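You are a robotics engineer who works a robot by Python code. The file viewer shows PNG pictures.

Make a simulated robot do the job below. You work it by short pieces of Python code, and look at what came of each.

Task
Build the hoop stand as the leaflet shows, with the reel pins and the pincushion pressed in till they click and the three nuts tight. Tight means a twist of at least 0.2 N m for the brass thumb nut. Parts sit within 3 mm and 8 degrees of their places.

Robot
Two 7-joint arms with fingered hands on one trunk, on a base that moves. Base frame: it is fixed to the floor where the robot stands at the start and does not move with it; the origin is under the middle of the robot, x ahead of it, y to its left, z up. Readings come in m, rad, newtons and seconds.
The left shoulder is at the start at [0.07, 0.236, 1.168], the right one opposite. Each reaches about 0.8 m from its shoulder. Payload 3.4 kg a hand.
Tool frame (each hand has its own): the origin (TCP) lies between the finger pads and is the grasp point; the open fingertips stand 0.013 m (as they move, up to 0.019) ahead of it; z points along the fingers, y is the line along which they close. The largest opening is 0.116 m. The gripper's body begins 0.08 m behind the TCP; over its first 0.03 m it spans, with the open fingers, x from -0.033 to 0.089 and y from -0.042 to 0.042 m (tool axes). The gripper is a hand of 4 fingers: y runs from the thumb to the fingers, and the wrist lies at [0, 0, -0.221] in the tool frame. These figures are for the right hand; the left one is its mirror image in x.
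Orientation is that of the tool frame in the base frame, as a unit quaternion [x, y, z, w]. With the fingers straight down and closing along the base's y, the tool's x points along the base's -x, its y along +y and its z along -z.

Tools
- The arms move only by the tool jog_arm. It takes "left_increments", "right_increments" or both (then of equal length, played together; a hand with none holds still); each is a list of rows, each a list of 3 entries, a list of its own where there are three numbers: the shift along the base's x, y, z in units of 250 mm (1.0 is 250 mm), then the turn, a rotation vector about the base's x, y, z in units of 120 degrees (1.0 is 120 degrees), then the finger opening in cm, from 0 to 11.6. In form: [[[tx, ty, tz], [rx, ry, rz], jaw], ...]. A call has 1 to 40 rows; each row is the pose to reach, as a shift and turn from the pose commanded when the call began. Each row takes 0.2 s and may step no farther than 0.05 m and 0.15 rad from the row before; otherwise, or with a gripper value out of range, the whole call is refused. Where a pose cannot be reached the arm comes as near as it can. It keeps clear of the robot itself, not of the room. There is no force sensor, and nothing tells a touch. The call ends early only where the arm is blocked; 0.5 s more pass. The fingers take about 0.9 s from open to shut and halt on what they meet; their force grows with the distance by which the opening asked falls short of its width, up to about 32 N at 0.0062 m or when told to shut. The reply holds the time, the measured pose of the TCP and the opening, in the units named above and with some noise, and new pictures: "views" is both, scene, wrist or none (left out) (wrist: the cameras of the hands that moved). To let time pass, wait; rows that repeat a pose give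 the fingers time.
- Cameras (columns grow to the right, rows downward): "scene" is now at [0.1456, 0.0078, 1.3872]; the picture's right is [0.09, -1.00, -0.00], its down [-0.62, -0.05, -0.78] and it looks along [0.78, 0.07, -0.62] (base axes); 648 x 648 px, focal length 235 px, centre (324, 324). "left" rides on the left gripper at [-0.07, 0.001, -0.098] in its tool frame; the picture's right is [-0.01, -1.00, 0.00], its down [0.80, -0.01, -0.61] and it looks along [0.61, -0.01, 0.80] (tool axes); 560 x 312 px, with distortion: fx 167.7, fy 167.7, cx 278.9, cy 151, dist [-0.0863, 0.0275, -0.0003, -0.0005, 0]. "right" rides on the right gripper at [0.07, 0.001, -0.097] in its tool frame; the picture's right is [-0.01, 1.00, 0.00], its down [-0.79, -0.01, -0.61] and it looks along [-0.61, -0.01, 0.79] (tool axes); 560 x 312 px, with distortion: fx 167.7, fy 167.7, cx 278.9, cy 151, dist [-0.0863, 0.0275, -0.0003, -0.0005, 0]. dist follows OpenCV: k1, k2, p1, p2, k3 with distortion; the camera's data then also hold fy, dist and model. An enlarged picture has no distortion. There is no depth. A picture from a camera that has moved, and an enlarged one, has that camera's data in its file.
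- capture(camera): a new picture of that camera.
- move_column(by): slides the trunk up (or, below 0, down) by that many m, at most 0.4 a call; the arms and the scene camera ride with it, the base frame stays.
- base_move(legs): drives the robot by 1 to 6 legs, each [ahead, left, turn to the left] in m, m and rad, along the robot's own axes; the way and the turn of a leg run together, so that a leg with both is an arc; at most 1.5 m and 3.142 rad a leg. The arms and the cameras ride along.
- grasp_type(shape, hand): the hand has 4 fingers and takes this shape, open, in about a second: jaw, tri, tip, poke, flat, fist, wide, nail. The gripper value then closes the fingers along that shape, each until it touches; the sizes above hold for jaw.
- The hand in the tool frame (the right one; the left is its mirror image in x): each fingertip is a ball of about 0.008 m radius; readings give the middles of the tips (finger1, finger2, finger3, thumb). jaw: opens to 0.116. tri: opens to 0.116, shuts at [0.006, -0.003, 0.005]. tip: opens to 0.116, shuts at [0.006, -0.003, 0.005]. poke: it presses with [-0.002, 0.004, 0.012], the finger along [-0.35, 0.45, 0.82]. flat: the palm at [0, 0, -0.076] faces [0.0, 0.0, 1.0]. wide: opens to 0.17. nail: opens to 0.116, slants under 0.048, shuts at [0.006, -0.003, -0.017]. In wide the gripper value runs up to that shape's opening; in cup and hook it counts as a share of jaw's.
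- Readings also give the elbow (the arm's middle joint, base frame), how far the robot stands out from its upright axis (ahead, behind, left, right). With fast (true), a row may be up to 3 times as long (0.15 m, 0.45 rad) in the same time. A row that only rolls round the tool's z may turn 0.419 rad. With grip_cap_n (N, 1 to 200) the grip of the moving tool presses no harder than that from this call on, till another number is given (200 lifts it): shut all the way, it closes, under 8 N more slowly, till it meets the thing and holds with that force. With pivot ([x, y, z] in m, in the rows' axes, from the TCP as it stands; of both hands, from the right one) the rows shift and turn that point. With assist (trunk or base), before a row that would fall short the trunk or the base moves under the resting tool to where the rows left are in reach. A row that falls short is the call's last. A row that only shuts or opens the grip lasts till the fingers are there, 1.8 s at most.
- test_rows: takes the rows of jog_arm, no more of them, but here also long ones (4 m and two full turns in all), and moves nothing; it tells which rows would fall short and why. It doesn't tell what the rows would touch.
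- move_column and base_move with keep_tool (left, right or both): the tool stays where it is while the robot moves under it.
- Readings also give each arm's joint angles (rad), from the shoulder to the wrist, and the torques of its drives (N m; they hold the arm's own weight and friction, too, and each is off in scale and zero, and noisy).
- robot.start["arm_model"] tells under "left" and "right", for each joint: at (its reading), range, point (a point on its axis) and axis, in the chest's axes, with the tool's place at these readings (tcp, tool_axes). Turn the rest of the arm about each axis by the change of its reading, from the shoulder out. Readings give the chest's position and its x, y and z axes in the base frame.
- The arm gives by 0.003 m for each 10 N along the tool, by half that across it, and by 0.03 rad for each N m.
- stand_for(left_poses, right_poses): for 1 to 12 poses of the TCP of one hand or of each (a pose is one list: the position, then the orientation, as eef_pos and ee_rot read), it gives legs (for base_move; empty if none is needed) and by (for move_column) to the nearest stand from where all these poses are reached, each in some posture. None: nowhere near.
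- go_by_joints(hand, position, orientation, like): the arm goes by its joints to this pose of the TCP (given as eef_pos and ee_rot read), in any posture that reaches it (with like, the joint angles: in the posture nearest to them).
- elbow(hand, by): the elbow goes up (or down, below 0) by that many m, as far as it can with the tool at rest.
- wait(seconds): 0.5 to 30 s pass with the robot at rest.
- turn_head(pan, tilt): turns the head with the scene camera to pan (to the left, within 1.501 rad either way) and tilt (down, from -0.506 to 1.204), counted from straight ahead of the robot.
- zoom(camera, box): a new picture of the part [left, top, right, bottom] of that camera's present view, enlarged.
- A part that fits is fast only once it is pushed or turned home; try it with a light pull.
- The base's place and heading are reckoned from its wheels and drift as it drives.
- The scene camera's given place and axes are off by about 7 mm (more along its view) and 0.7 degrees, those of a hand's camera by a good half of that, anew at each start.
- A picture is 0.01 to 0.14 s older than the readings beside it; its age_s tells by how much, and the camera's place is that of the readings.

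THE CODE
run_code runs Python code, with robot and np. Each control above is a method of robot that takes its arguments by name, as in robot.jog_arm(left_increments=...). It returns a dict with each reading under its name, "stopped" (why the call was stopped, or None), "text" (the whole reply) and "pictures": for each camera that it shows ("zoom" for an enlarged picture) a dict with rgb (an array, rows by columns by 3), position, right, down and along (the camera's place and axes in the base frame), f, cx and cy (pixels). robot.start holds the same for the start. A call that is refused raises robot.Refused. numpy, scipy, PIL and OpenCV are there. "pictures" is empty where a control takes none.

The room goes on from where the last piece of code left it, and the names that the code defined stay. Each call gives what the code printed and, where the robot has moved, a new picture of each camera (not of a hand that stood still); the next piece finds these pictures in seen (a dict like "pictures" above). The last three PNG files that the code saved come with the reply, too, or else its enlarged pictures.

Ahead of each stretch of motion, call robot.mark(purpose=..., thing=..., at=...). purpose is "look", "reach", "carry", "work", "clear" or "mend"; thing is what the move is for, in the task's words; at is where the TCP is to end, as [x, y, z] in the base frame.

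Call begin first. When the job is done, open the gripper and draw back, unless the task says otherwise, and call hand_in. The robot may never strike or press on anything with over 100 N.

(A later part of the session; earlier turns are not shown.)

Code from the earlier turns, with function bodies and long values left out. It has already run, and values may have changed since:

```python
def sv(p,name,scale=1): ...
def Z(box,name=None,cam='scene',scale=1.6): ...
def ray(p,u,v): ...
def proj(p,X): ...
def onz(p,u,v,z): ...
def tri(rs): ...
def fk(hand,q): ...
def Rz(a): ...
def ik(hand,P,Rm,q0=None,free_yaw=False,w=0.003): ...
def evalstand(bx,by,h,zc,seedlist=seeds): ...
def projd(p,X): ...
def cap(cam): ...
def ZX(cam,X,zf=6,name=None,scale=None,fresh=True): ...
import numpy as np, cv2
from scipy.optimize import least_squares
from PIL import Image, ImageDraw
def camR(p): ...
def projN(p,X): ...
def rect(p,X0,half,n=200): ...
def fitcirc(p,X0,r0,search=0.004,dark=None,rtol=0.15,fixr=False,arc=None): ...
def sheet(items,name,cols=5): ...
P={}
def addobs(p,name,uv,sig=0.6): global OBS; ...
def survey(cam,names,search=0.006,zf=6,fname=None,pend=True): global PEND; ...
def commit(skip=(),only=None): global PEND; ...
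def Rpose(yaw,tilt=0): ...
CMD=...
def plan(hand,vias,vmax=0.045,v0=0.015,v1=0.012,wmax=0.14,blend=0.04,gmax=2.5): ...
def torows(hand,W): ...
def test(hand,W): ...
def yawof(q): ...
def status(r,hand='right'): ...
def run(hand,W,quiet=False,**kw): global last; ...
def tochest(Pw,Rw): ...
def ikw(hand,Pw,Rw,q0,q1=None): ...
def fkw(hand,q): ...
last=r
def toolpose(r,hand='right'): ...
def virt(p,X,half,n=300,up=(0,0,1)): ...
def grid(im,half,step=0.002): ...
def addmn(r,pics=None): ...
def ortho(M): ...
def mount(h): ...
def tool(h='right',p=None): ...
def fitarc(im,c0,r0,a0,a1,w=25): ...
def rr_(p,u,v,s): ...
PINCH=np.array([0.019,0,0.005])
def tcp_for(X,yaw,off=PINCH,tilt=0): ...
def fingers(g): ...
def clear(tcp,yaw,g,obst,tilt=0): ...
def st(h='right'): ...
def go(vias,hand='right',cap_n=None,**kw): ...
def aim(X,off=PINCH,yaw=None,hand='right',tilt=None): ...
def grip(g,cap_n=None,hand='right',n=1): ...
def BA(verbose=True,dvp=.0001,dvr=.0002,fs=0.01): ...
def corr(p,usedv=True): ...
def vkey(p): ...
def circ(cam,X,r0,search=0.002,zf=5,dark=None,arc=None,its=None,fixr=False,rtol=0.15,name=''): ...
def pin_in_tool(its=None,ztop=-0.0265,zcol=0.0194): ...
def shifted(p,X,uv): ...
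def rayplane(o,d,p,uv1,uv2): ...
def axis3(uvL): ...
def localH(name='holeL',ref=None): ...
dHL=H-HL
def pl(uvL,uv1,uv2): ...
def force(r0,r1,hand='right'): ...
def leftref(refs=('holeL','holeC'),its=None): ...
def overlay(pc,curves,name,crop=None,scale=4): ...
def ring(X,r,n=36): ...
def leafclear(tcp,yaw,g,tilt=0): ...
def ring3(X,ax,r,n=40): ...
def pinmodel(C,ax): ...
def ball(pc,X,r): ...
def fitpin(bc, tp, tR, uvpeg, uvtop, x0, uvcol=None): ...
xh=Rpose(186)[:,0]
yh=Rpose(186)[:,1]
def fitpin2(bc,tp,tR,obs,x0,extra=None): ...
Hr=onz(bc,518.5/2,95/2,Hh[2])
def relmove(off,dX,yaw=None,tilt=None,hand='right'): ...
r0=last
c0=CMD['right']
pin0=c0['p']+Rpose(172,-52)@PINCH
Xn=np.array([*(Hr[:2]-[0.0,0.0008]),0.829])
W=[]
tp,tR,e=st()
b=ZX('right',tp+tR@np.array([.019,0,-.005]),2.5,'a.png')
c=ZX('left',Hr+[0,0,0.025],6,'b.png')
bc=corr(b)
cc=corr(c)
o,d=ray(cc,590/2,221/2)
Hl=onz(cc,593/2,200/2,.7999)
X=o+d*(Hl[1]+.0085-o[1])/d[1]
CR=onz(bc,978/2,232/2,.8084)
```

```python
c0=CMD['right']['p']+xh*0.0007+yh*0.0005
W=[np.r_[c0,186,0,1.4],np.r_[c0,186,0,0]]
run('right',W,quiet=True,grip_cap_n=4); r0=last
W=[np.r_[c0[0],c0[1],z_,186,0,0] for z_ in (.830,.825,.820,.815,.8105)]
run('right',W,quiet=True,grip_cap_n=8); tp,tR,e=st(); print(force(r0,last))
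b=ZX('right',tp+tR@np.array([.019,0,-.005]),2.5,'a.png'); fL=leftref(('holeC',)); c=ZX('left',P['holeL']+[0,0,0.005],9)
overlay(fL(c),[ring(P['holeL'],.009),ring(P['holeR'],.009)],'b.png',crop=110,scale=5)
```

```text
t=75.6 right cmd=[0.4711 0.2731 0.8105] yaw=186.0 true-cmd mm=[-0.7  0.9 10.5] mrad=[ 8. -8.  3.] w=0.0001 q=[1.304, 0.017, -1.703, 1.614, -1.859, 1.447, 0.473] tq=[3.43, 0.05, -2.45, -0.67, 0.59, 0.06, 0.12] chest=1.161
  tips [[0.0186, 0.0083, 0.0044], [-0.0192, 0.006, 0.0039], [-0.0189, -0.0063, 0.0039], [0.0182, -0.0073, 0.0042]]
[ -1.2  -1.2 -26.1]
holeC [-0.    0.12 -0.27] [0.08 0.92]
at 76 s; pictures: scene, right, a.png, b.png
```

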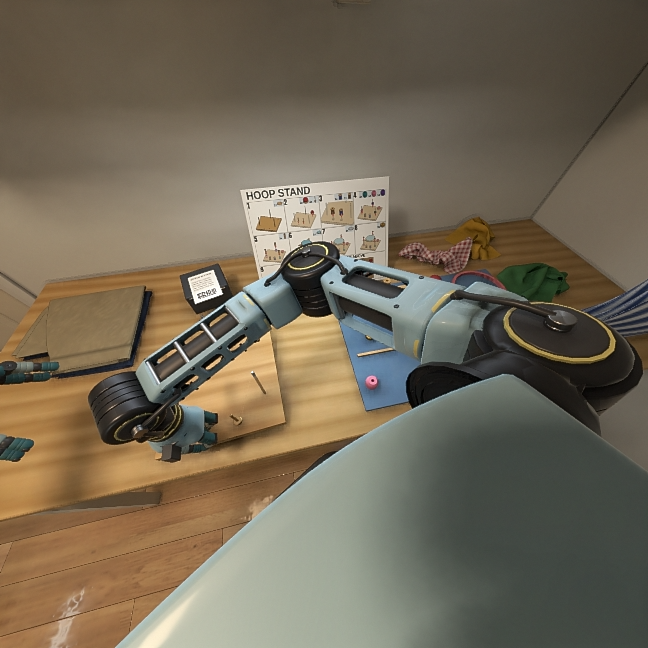

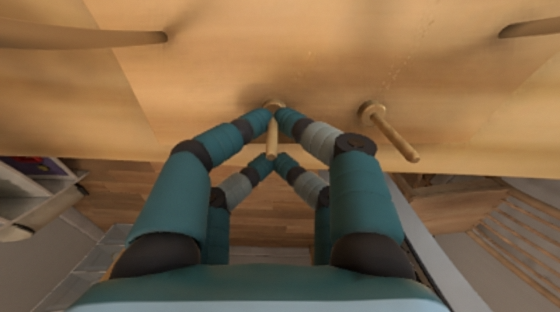

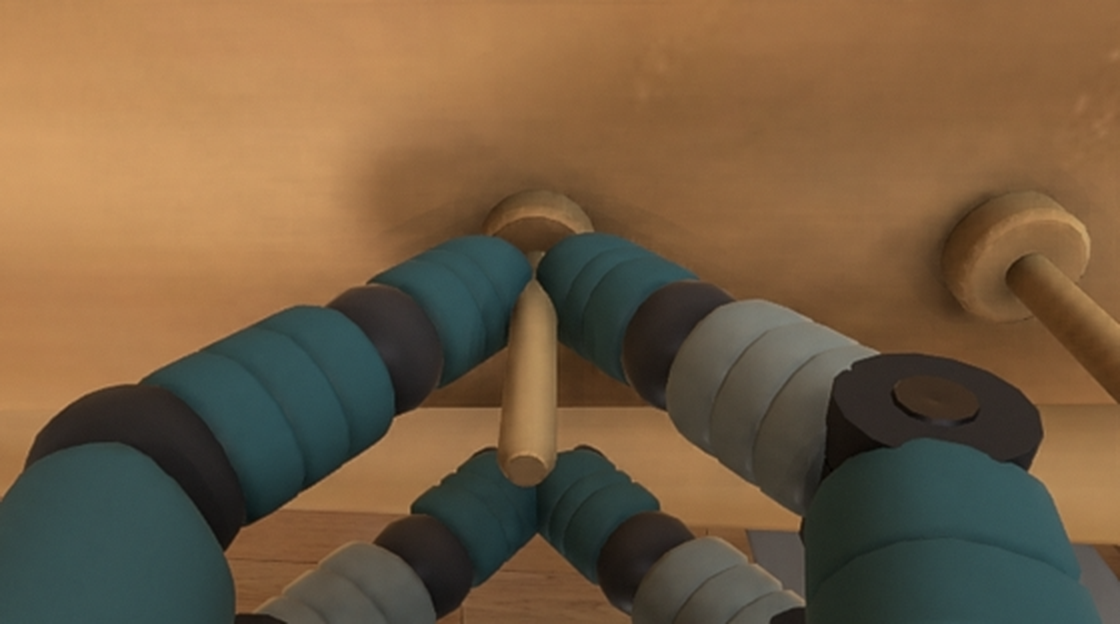

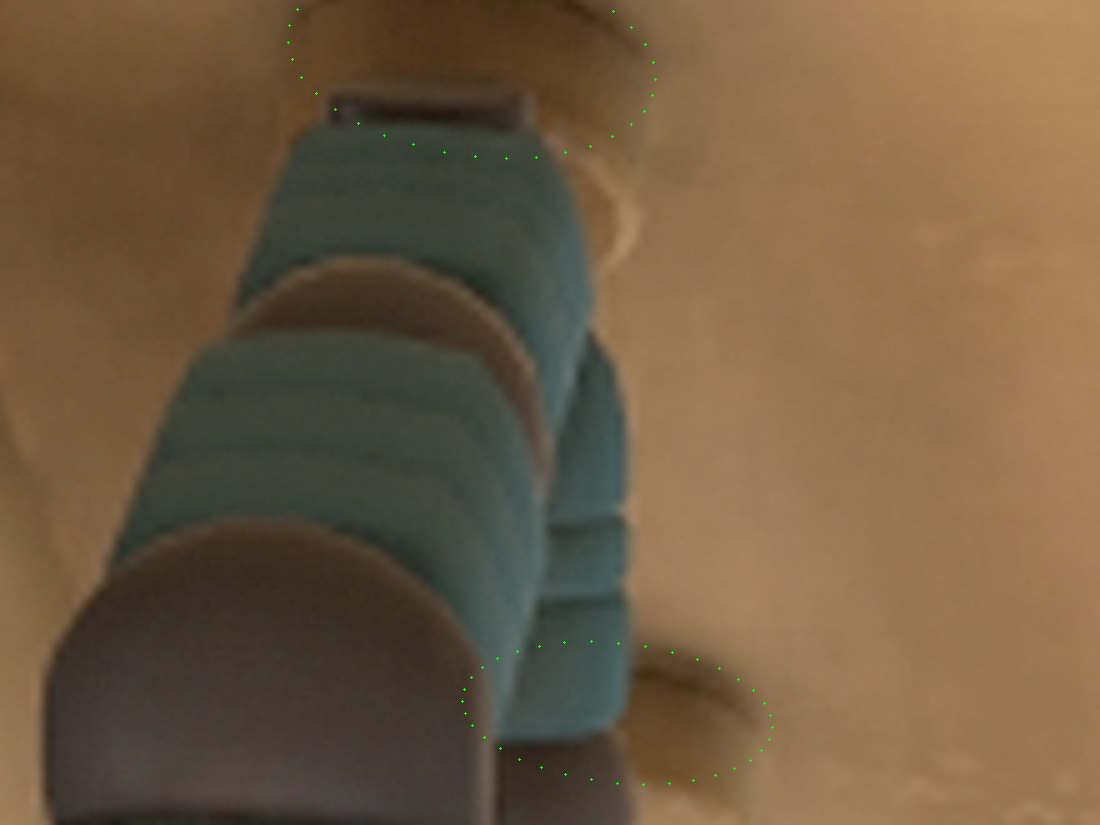

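```python
cL_press=fL(c)
c0=CMD['right']['p']
W=[np.r_[c0+d,186,0,0] for d in ([0,0,0.006],[0,0,0.012],[0,0,0.016],[0,0,0.019])]
run('right',W,quiet=True,grip_cap_n=4); tp,tR,e=st(); print('F',force(r0,last))
fL=leftref(('holeC',)); c=ZX('left',P['holeL']+[0,0,0.005],9)
overlay(cL_press,[ring(P['holeL'],.009)],'a.png',crop=60,scale=8); overlay(fL(c),[ring(P['holeL'],.009)],'b.png',crop=60,scale=8)
```

```text
t=77.5 right cmd=[0.4711 0.2731 0.8295] yaw=186.0 true-cmd mm=[-1.4  0.9 -0.9] mrad=[1. 5. 0.] w=0.0001 q=[1.318, 0.026, -1.686, 1.632, -1.833, 1.464, 0.475] tq=[11.11, -2.67, 7.2, 1.75, 0.22, 0.21, 0.0] chest=1.1607
  tips [[0.0188, 0.0091, 0.0047], [-0.0192, 0.006, 0.0039], [-0.0189, -0.0063, 0.0039], [0.0178, -0.0077, 0.0047]]
F [-0.4 -1.2  3.7]
holeC [ 1.13  0.66 -0.36] [0.08 1.  ]
at 78 s; pictures: scene, right, a.png, b.png
```

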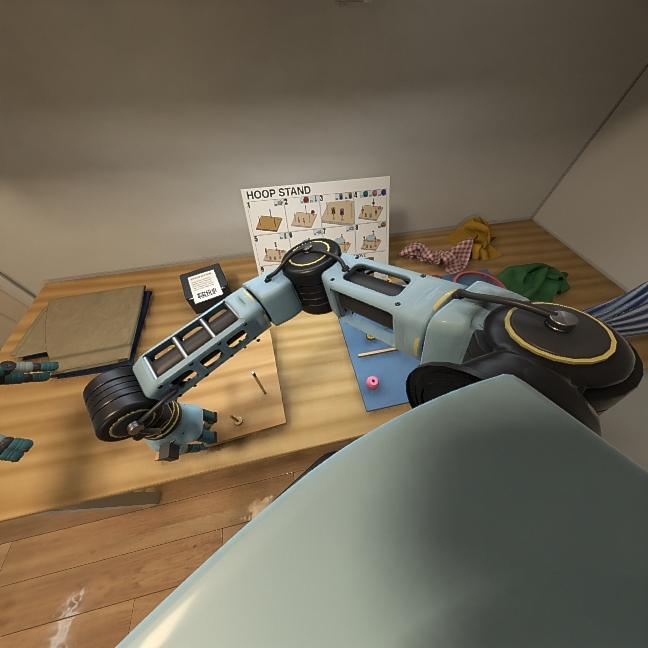

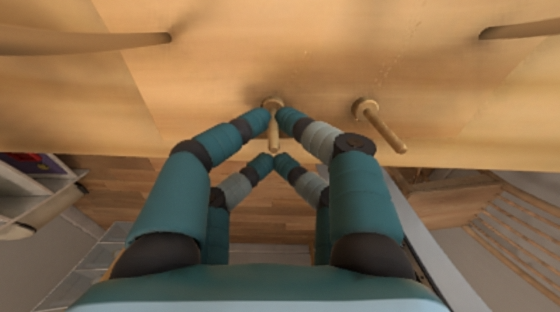

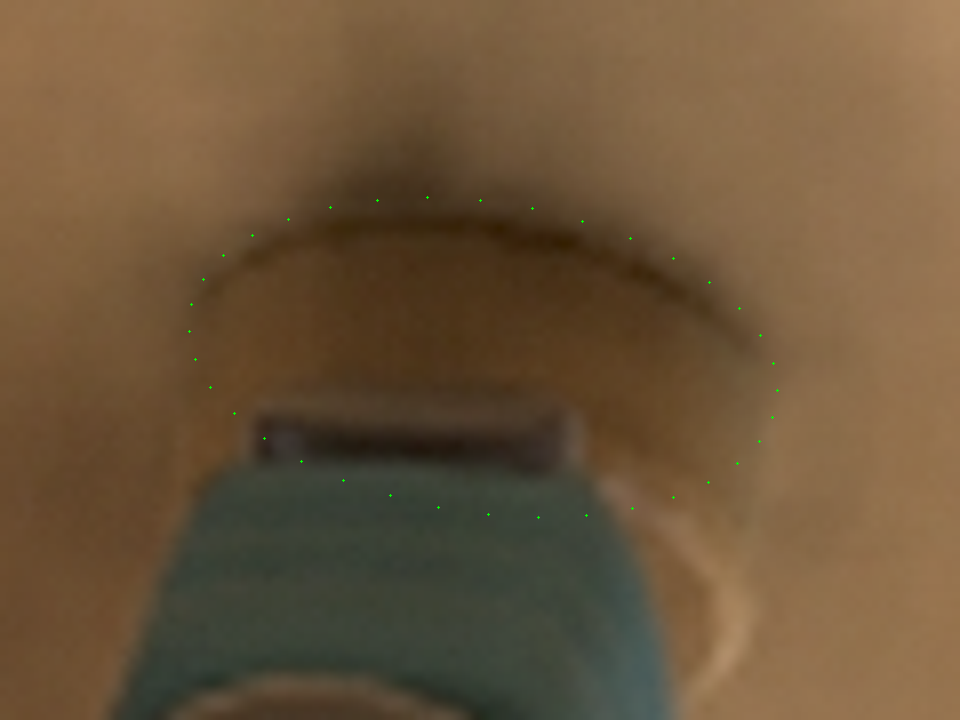

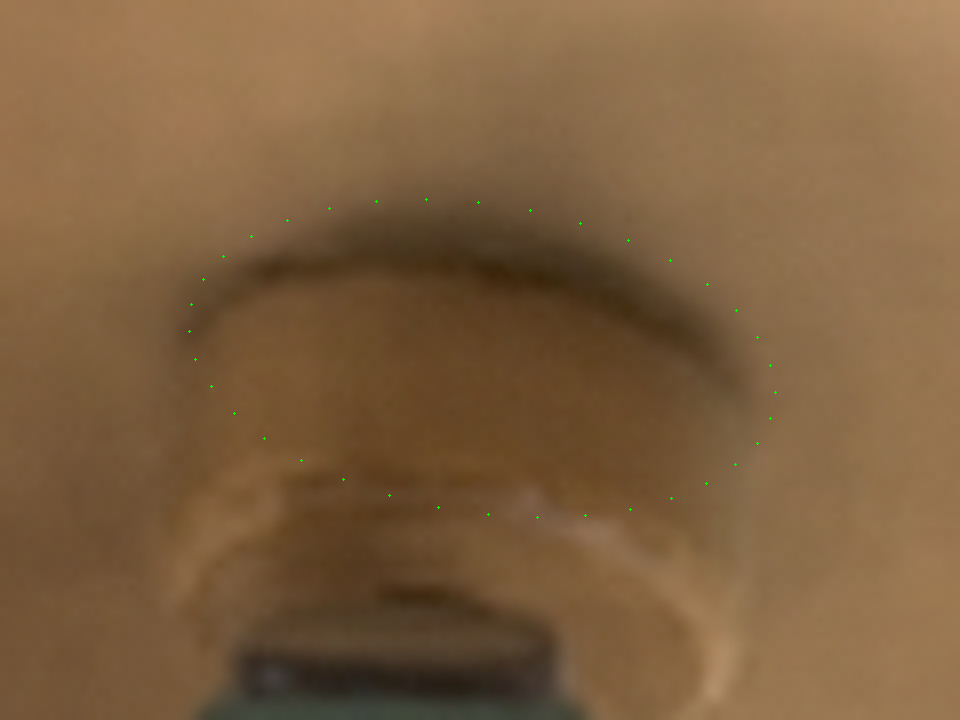

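```python
cL_pull=fL(c)
def rectv(pc,X,half=0.05,n=600):
    return virt(pc,X,half,n)[0]
A_=rectv(cL_press,P['holeL']+[0.012,-0.01,0.004],0.045,720); B_=rectv(cL_pull,P['holeL']+[0.012,-0.01,0.004],0.045,720)
g=lambda im:np.clip((im/255.)**0.7*255,0,255).astype(np.uint8)
Image.fromarray(np.concatenate([g(A_),g(B_)],1)).save('a.png')
```

```text
at 78 s; pictures: a.png
```

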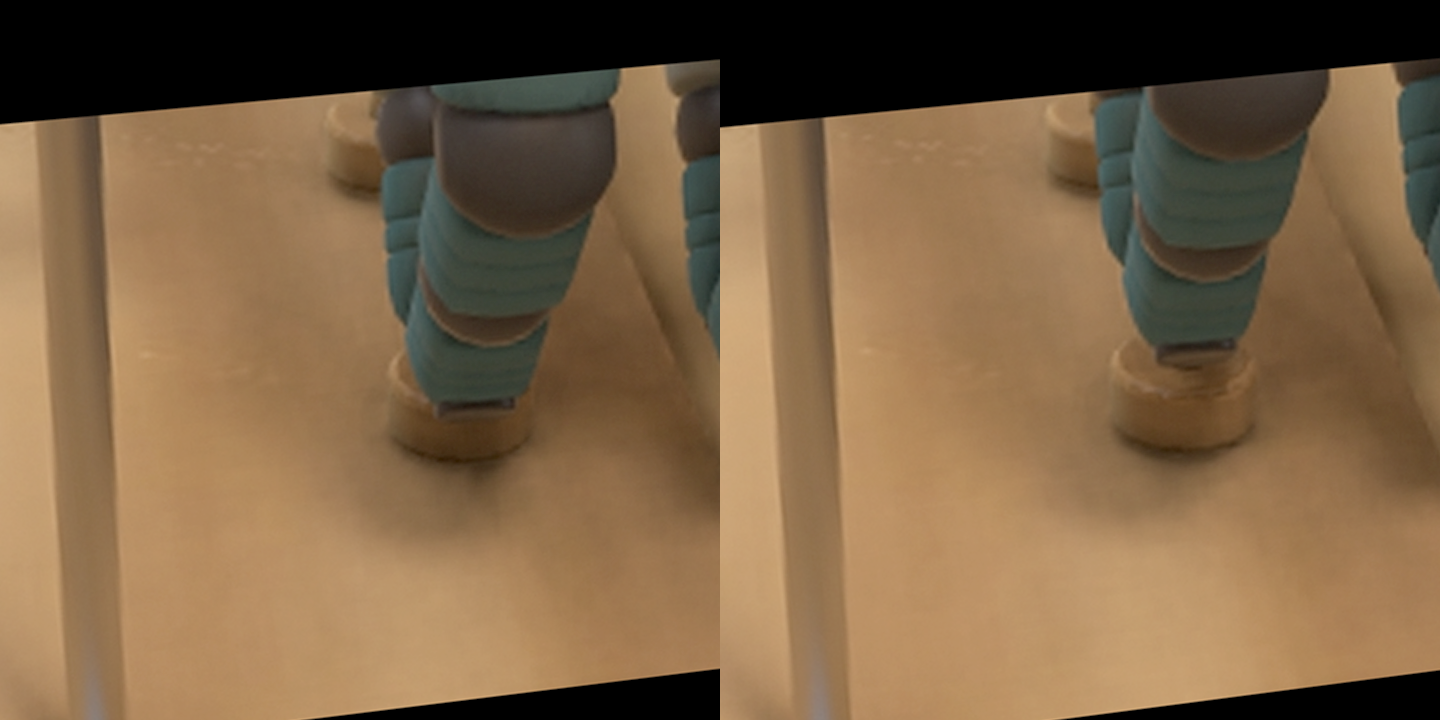

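```python
CU=np.array([0.8157,-0.3942,0.8165])
c0=CMD['right']['p']
robot.mark(purpose='clear',thing='reel pin',at=[float(c0[0]),float(c0[1]),0.96])
W=plan('right',[dict(g=1.6),dict(p=[c0[0],c0[1],0.875],g=1.8)],v0=0.015,v1=0.03,gmax=0.9)
run('right',W,quiet=True)
robot.mark(purpose='reach',thing='pincushion',at=[0.8157,-0.3942,0.821])
tp,tR,e=go([dict(p=[c0[0]+0.01,c0[1]-0.01,0.965],blend=0.05),dict(p=[0.57,0.02,0.975],g=4,blend=0.1),dict(p=[CU[0],CU[1]+0.01,0.95],g=5.4,blend=0.06),dict(p=[CU[0],CU[1],0.862])],v0=0.03,v1=0.008)
b=ZX('right',CU,3,'a.png'); c=ZX('left',CU,9,'b.png'); s3=ZX('scene',CU,8,'c.png')
```

```text
t=86.3 right cmd=[ 0.8157 -0.3942  0.862 ] yaw=186.0 true-cmd mm=[-0.4  0.5 -1.1] mrad=[2. 4. 0.] w=0.0533 q=[1.155, 1.716, -1.485, 1.297, -1.419, 1.274, -1.597] tq=[4.31, 4.57, 5.87, -1.29, 0.04, 0.0, -0.03] chest=1.1628
  tips [[0.019, 0.0351, 0.0049], [-0.0193, 0.0346, 0.0045], [-0.0192, -0.0345, 0.004], [0.0176, -0.0347, 0.0042]]
at 86 s; pictures: scene, right, a.png, b.png, c.png
```

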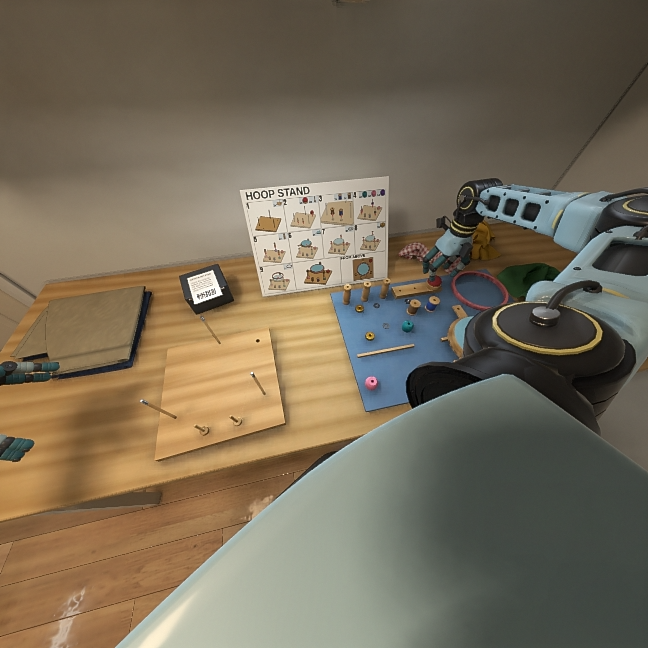

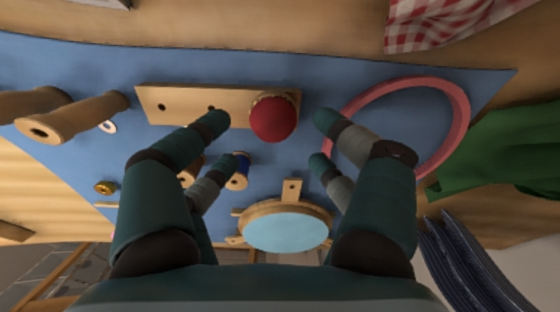

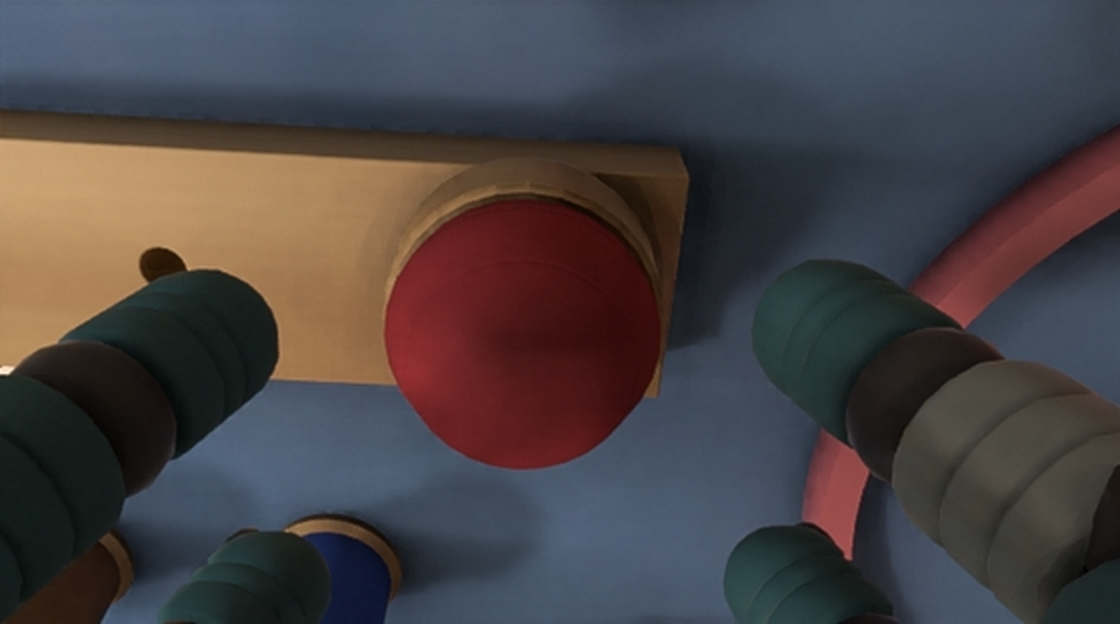

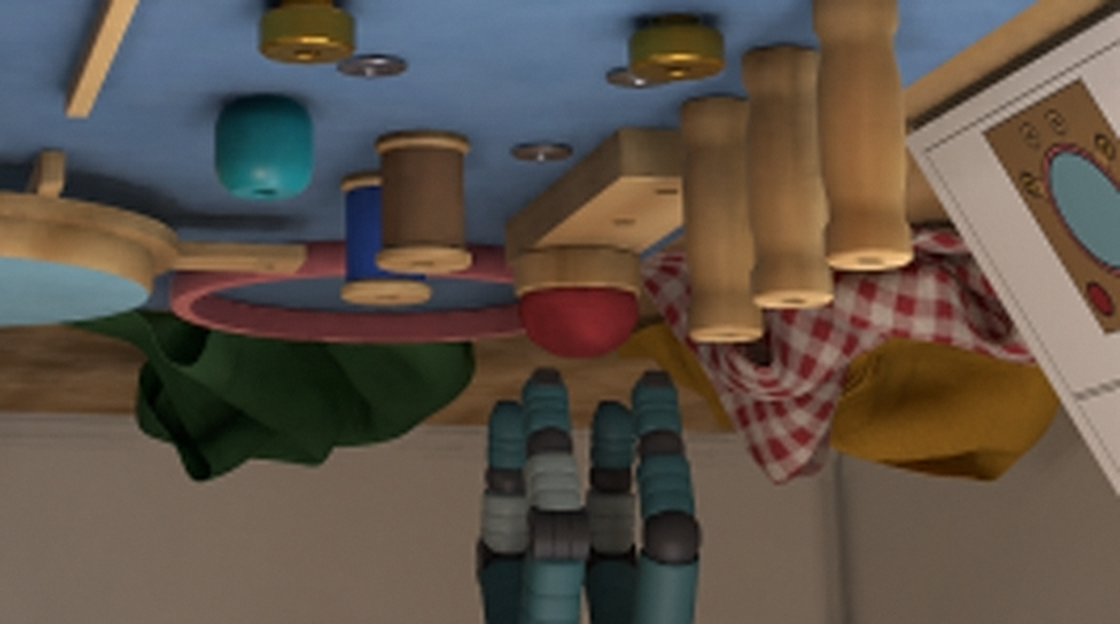

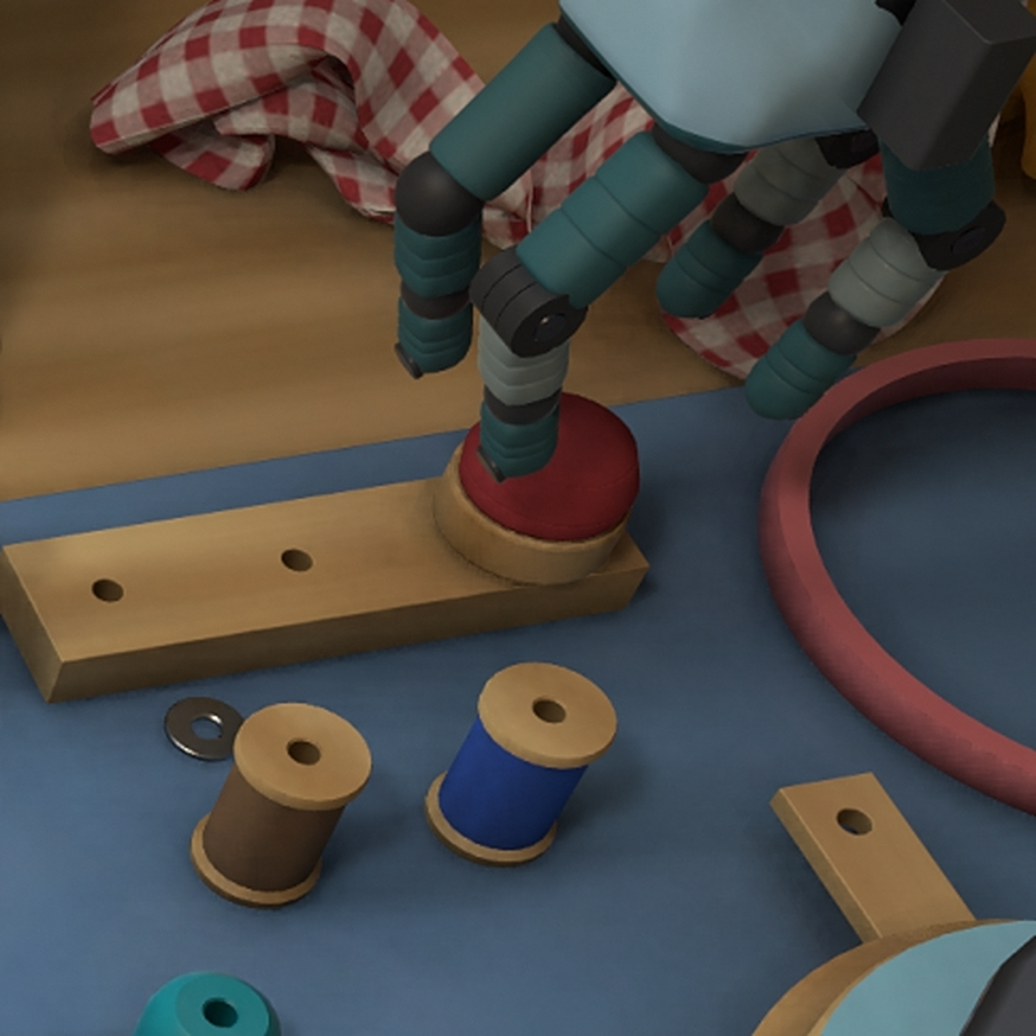

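```python
bc=corr(b); s3c=corr(s3)
def fitring(pc,uvs,z,r0=None,s=2):
    X=np.array([onz(pc,u/s,v/s,z) for u,v in uvs]); c0=X.mean(0)
    f=lambda v:np.hypot(X[:,0]-v[0],X[:,1]-v[1])-(r0 or v[2])
    s_=least_squares(f,[c0[0]-0.01,c0[1],0.02]); print('centre',s_.x[:2],'r',r0 or s_.x[2],(s_.fun*1000).round(1)); return np.array([*s_.x[:2],z])
its=[]; C1,_,_=circ('right',[0.8157,-0.3942,0.8185],.0225,its=its,name='basetop',zf=3,arc=(np.radians(-175),np.radians(-5)),rtol=.05)
sheet(its,'c.png')
CU=np.array([C1[0],C1[1],0.805])
overlay(bc,[ring(CU,.023,60),ring(CU+[0,0,.0135],.023,60)],'a.png',crop=110,scale=5)
overlay(s3c,[ring(CU,.023,60),ring(CU+[0,0,.0135],.023,60),ring(CU+[0,0,.034],.002,6)],'b.png',crop=110,scale=5)
KR={'ring1':ZX('right',[0.775,-0.545,0.8],2.2),'hoop1':ZX('right',[0.61,-0.44,0.81],3.2),'ringS':ZX('scene',[0.775,-0.545,0.8],6)}
```

```text
basetop [ 0.8154 -0.3942  0.8185] r 21.64 [0.13 0.96]
at 86 s; pictures: c.png, a.png, b.png
```

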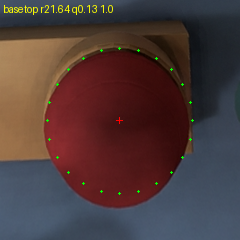

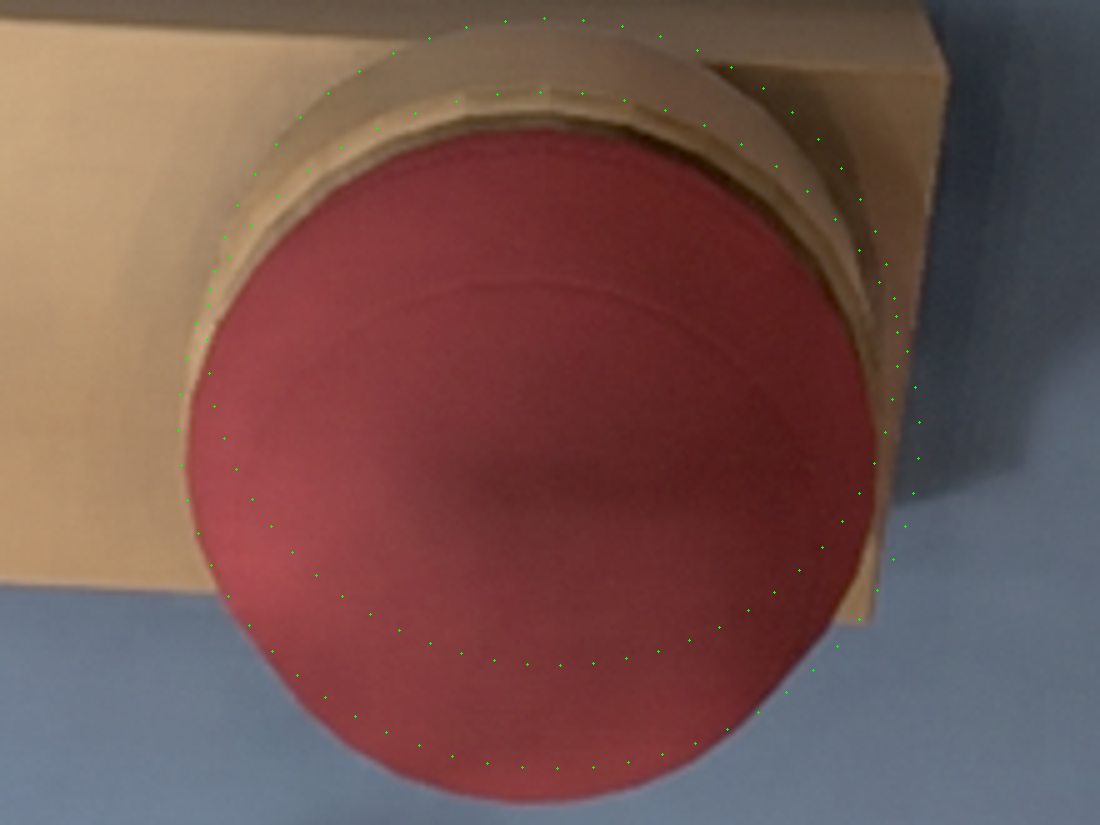

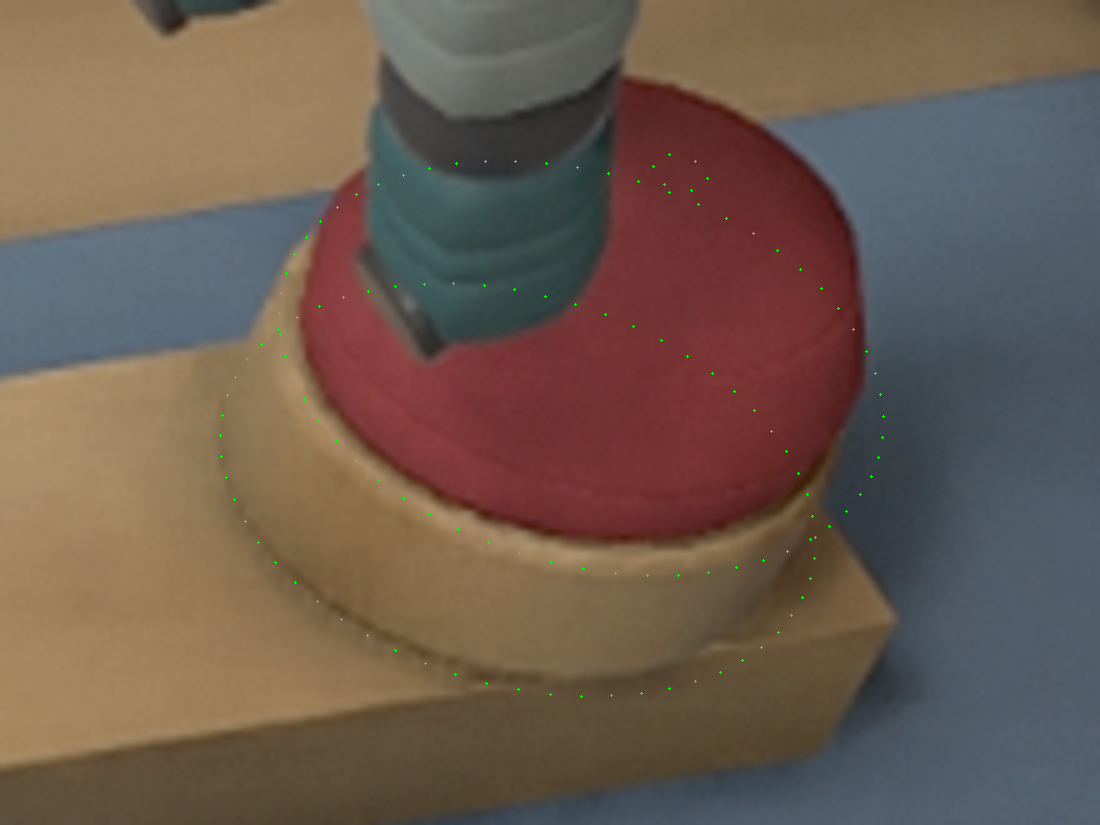

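```python
CU=np.array([0.8162,-0.3931,0.805]); OFF4=np.array([0,0,.0045])
tp,tR,e=go([dict(p=aim(CU+[0,0,.0102],OFF4))],vmax=0.02,v1=0.006)
tp,tR,e=grip(2.0,cap_n=12)
G=(tp,tR)
robot.mark(purpose='carry',thing='pincushion',at=[0.7015,0.163,0.815])
tp,tR,e=go([dict(d=[0,0,0.04])],v0=0.007,v1=0.02)
b=ZX('right',tp+[0,0,-0.005],3,'a.png'); c=ZX('left',tp+[0,0,-0.02],9,'b.png'); s3=ZX('scene',tp+[0,0,-0.02],8,'c.png')
```

```text
t=87.5 right cmd=[ 0.8166 -0.3936  0.8208] yaw=186.0 true-cmd mm=[ 0.   1.5 -0.5] mrad=[2. 4. 1.] w=0.0533 q=[1.094, 1.651, -1.552, 1.232, -1.368, 1.157, -1.621] tq=[4.0, 5.51, 5.22, -1.18, -0.01, -0.1, 0.05] chest=1.1628
  tips [[0.019, 0.0351, 0.0049], [-0.0193, 0.0346, 0.0045], [-0.0192, -0.0345, 0.004], [0.0176, -0.0347, 0.0042]]
t=88.8 right cmd=[ 0.8166 -0.3936  0.8208] yaw=186.0 true-cmd mm=[-0.   1.5 -0.6] mrad=[2. 4. 1.] w=0.0249 q=[1.094, 1.651, -1.552, 1.232, -1.368, 1.157, -1.62] tq=[4.28, 5.8, 5.61, -1.3, 0.06, -0.09, 0.04] chest=1.1628
  tips [[0.0188, 0.0188, 0.0042], [-0.018, 0.0181, 0.0034], [-0.0195, -0.0189, 0.0041], [0.0196, -0.0164, 0.0033]]
t=90.0 right cmd=[ 0.8166 -0.3936  0.8608] yaw=186.0 true-cmd mm=[ 1.  -0.3 -0.6] mrad=[ 1.  4. -0.] w=0.0249 q=[1.127, 1.705, -1.468, 1.285, -1.414, 1.267, -1.6] tq=[4.61, 5.3, 6.06, -1.27, 0.03, 0.05, -0.03] chest=1.1628
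  tips [[0.0188, 0.0188, 0.0042], [-0.0189, 0.0173, 0.003], [-0.0195, -0.0189, 0.0041], [0.0196, -0.0164, 0.0033]]
at 90 s; pictures: scene, right, a.png, b.png, c.png
```

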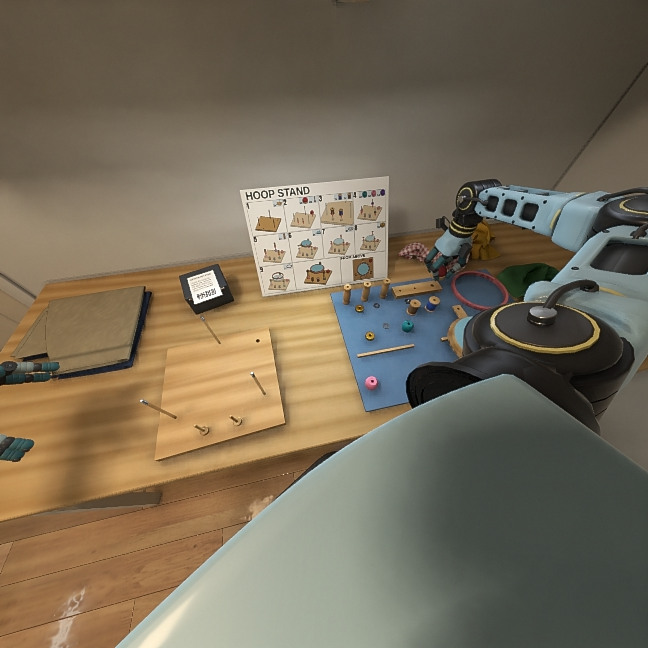

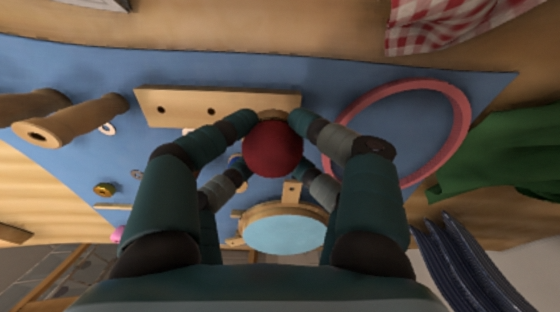

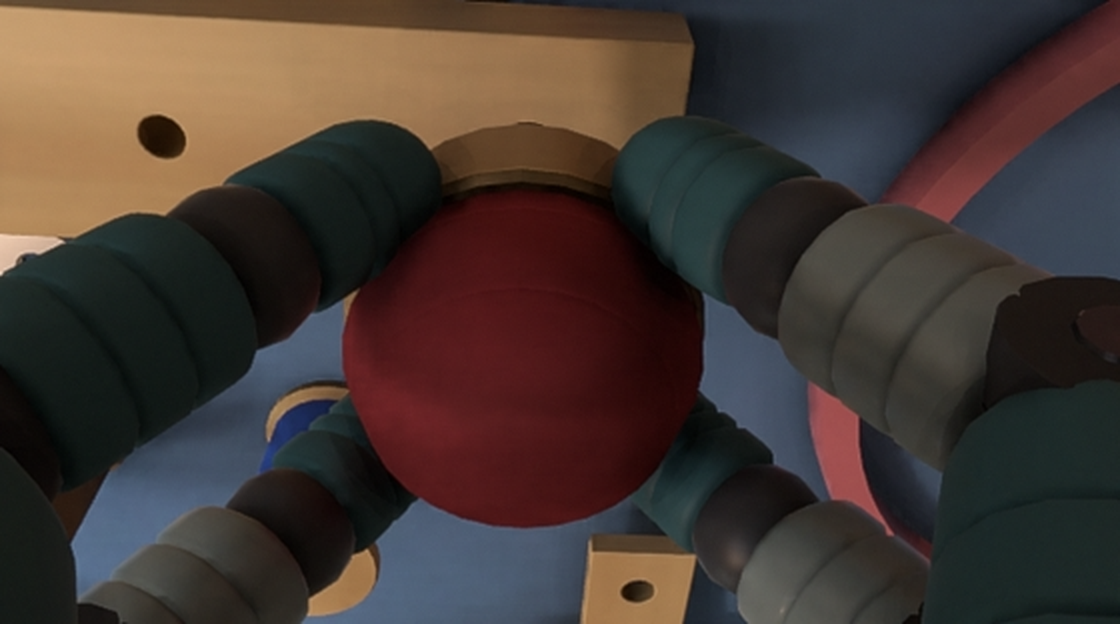

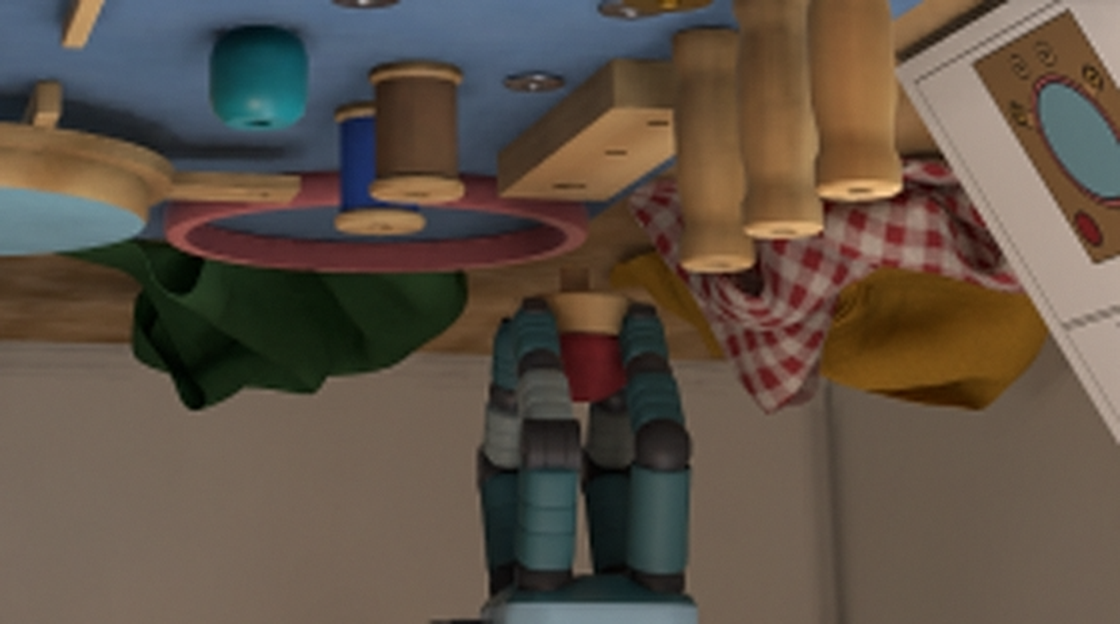

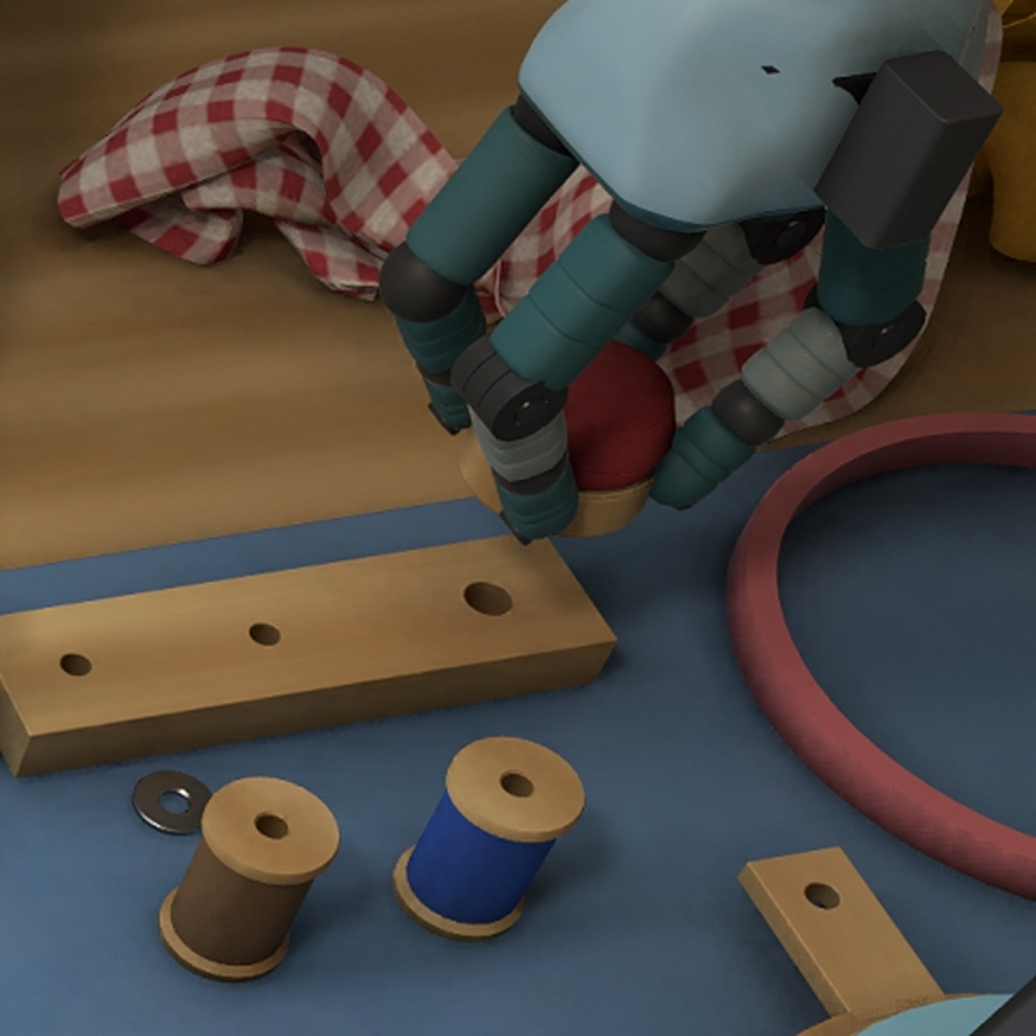

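```python
HC=P['holeC']
tp,tR,e=go([dict(p=[0.80,-0.36,0.93],blend=0.05),dict(p=[0.72,0.0,0.94],blend=0.08),dict(p=[HC[0],HC[1]-0.003,0.91],blend=0.04),dict(p=[HC[0],HC[1],0.868])],v0=0.02,v1=0.008)
b=ZX('right',tp+[0,0,-0.02],2,'a.png'); c=ZX('left',HC+[0,0,0.035],7,'b.png')
```

```text
t=94.9 right cmd=[0.7015 0.163  0.868 ] yaw=186.0 true-cmd mm=[0.9 0.7 0.1] mrad=[2. 4. 1.] w=0.0235 q=[1.239, 0.579, -1.365, 1.618, -1.845, 1.599, -0.155] tq=[11.6, 0.4, 6.18, 1.62, -0.02, -0.06, 0.01] chest=1.1632
  tips [[0.0188, 0.0188, 0.0042], [-0.0189, 0.0173, 0.003], [-0.0195, -0.0189, 0.0041], [0.0194, -0.0159, 0.004]]
at 95 s; pictures: scene, right, a.png, b.png
```

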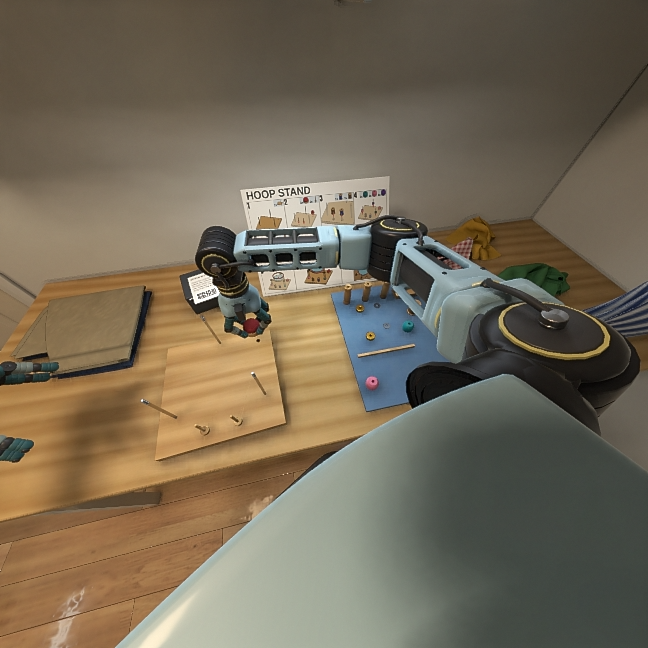

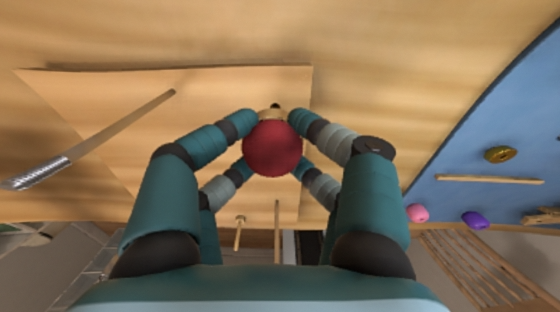

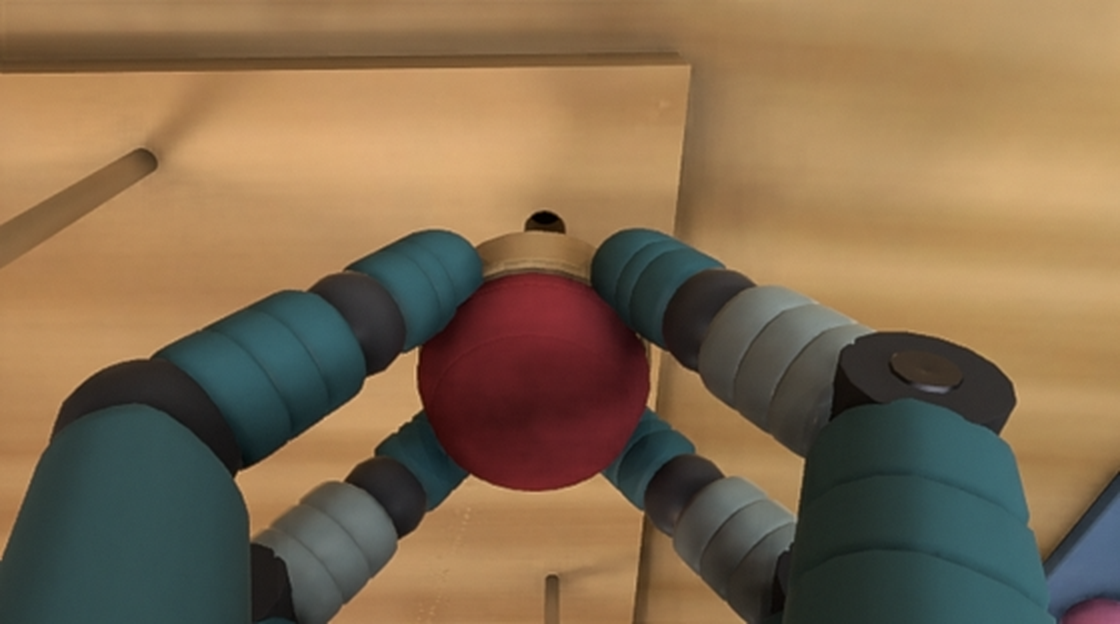

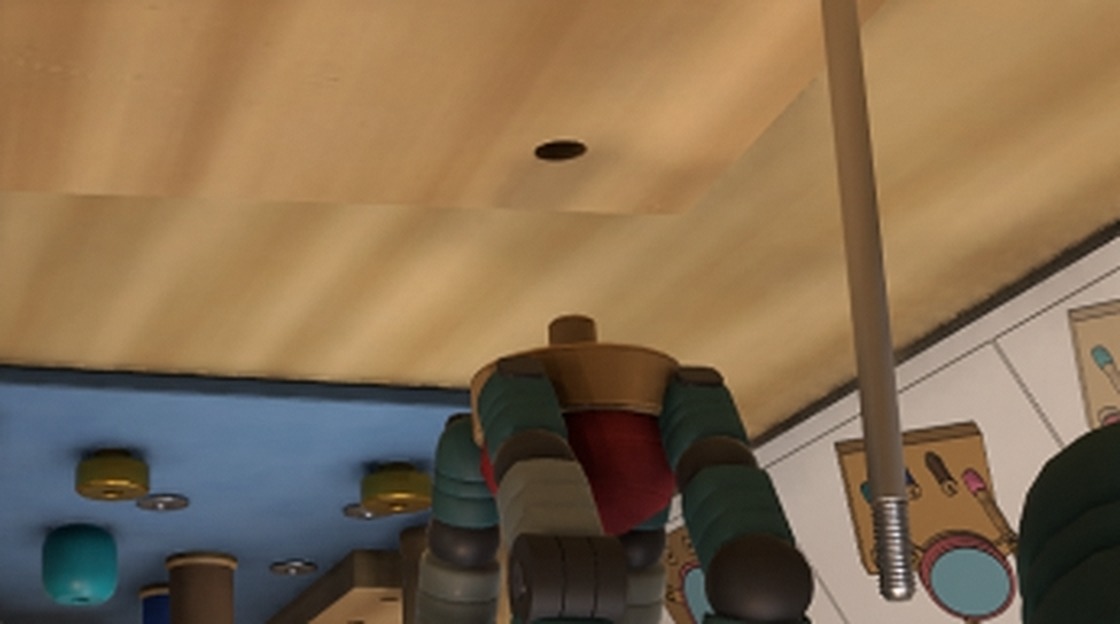

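```python
its=[]; Hc,_,_=circ('right',P['holeC'],.0056,its=its,name='holeC',dark=True,search=.003,fixr=True,arc=(np.radians(-180),np.radians(0)))
bc=corr(b); cc=corr(c); cs=shifted(cc,Hc,(560.5/2,150/2))
b3=ZX('right',tp+[0,0,-0.005],3); b3c=corr(b3)
# symmetry plane of the dome
im=np.asarray(b3['rgb']).astype(float); red=(im[...,0]>1.7*im[...,1])&(im[...,0]>35)
from scipy import ndimage as ndi
lab,n=ndi.label(red); k=lab[int(projN(b3c,tp+[0,0,.012])[1]),int(projN(b3c,tp+[0,0,.012])[0])]; m=lab==k
ys,xs=np.nonzero(m); print('dome',xs.mean()+.5,ys.mean()+.5); Xd=onz(b3c,xs.mean()+.5,ys.mean()+.5,tp[2]+.006); print('dome in tool',(tR.T@(Xd-tp)*1000).round(1))
Cb,_,_=circ('right',tp+tR@np.array([0,0,.0147]),.022,its=its,name='base',zf=3,arc=(np.radians(-118),np.radians(-68)),fixr=True,rtol=0.01); print('base in tool',(tR.T@(Cb-tp)*1000).round(1))
yt=(tR.T@(Xd-tp))[1]
o,d=ray(cs,571.5/2,323/2); n_=tR[:,1]; X=o+d*((tp+n_*yt-o)@n_)/(d@n_); print('peg tip in tool',(tR.T@(X-tp)*1000).round(1),'hole in tool',(tR.T@(Hc-tp)*1000).round(1))
PEGC=tR.T@(X-tp)
cor=ZX('right',Hc+[.042,-.031,0],6,'b.png'); sheet(its,'a.png')
overlay(cs,[ring3(tp+tR@np.array([PEGC[0],yt,z_]),tR[:,2],r_) for z_,r_ in ((.0147,.022),(.002,.022),(PEGC[2],.005))],'c.png',crop=80,scale=6)
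```

```text
holeC [0.7023 0.1629 0.7999] r 5.6 [0.02 1.  ]
dome 260.80052396830206 177.48428095093752
dome in tool [ 3.  -0.1 -6. ]
base [0.7027 0.1639 0.8534] r 22.0 [0.08 0.92]
base in tool [ 0.3 -0.2 14.7]
peg tip in tool [-0.4 -0.1 27.7] hole in tool [ 0.   0.9 68.2]
at 95 s; pictures: b.png, a.png, c.png
```

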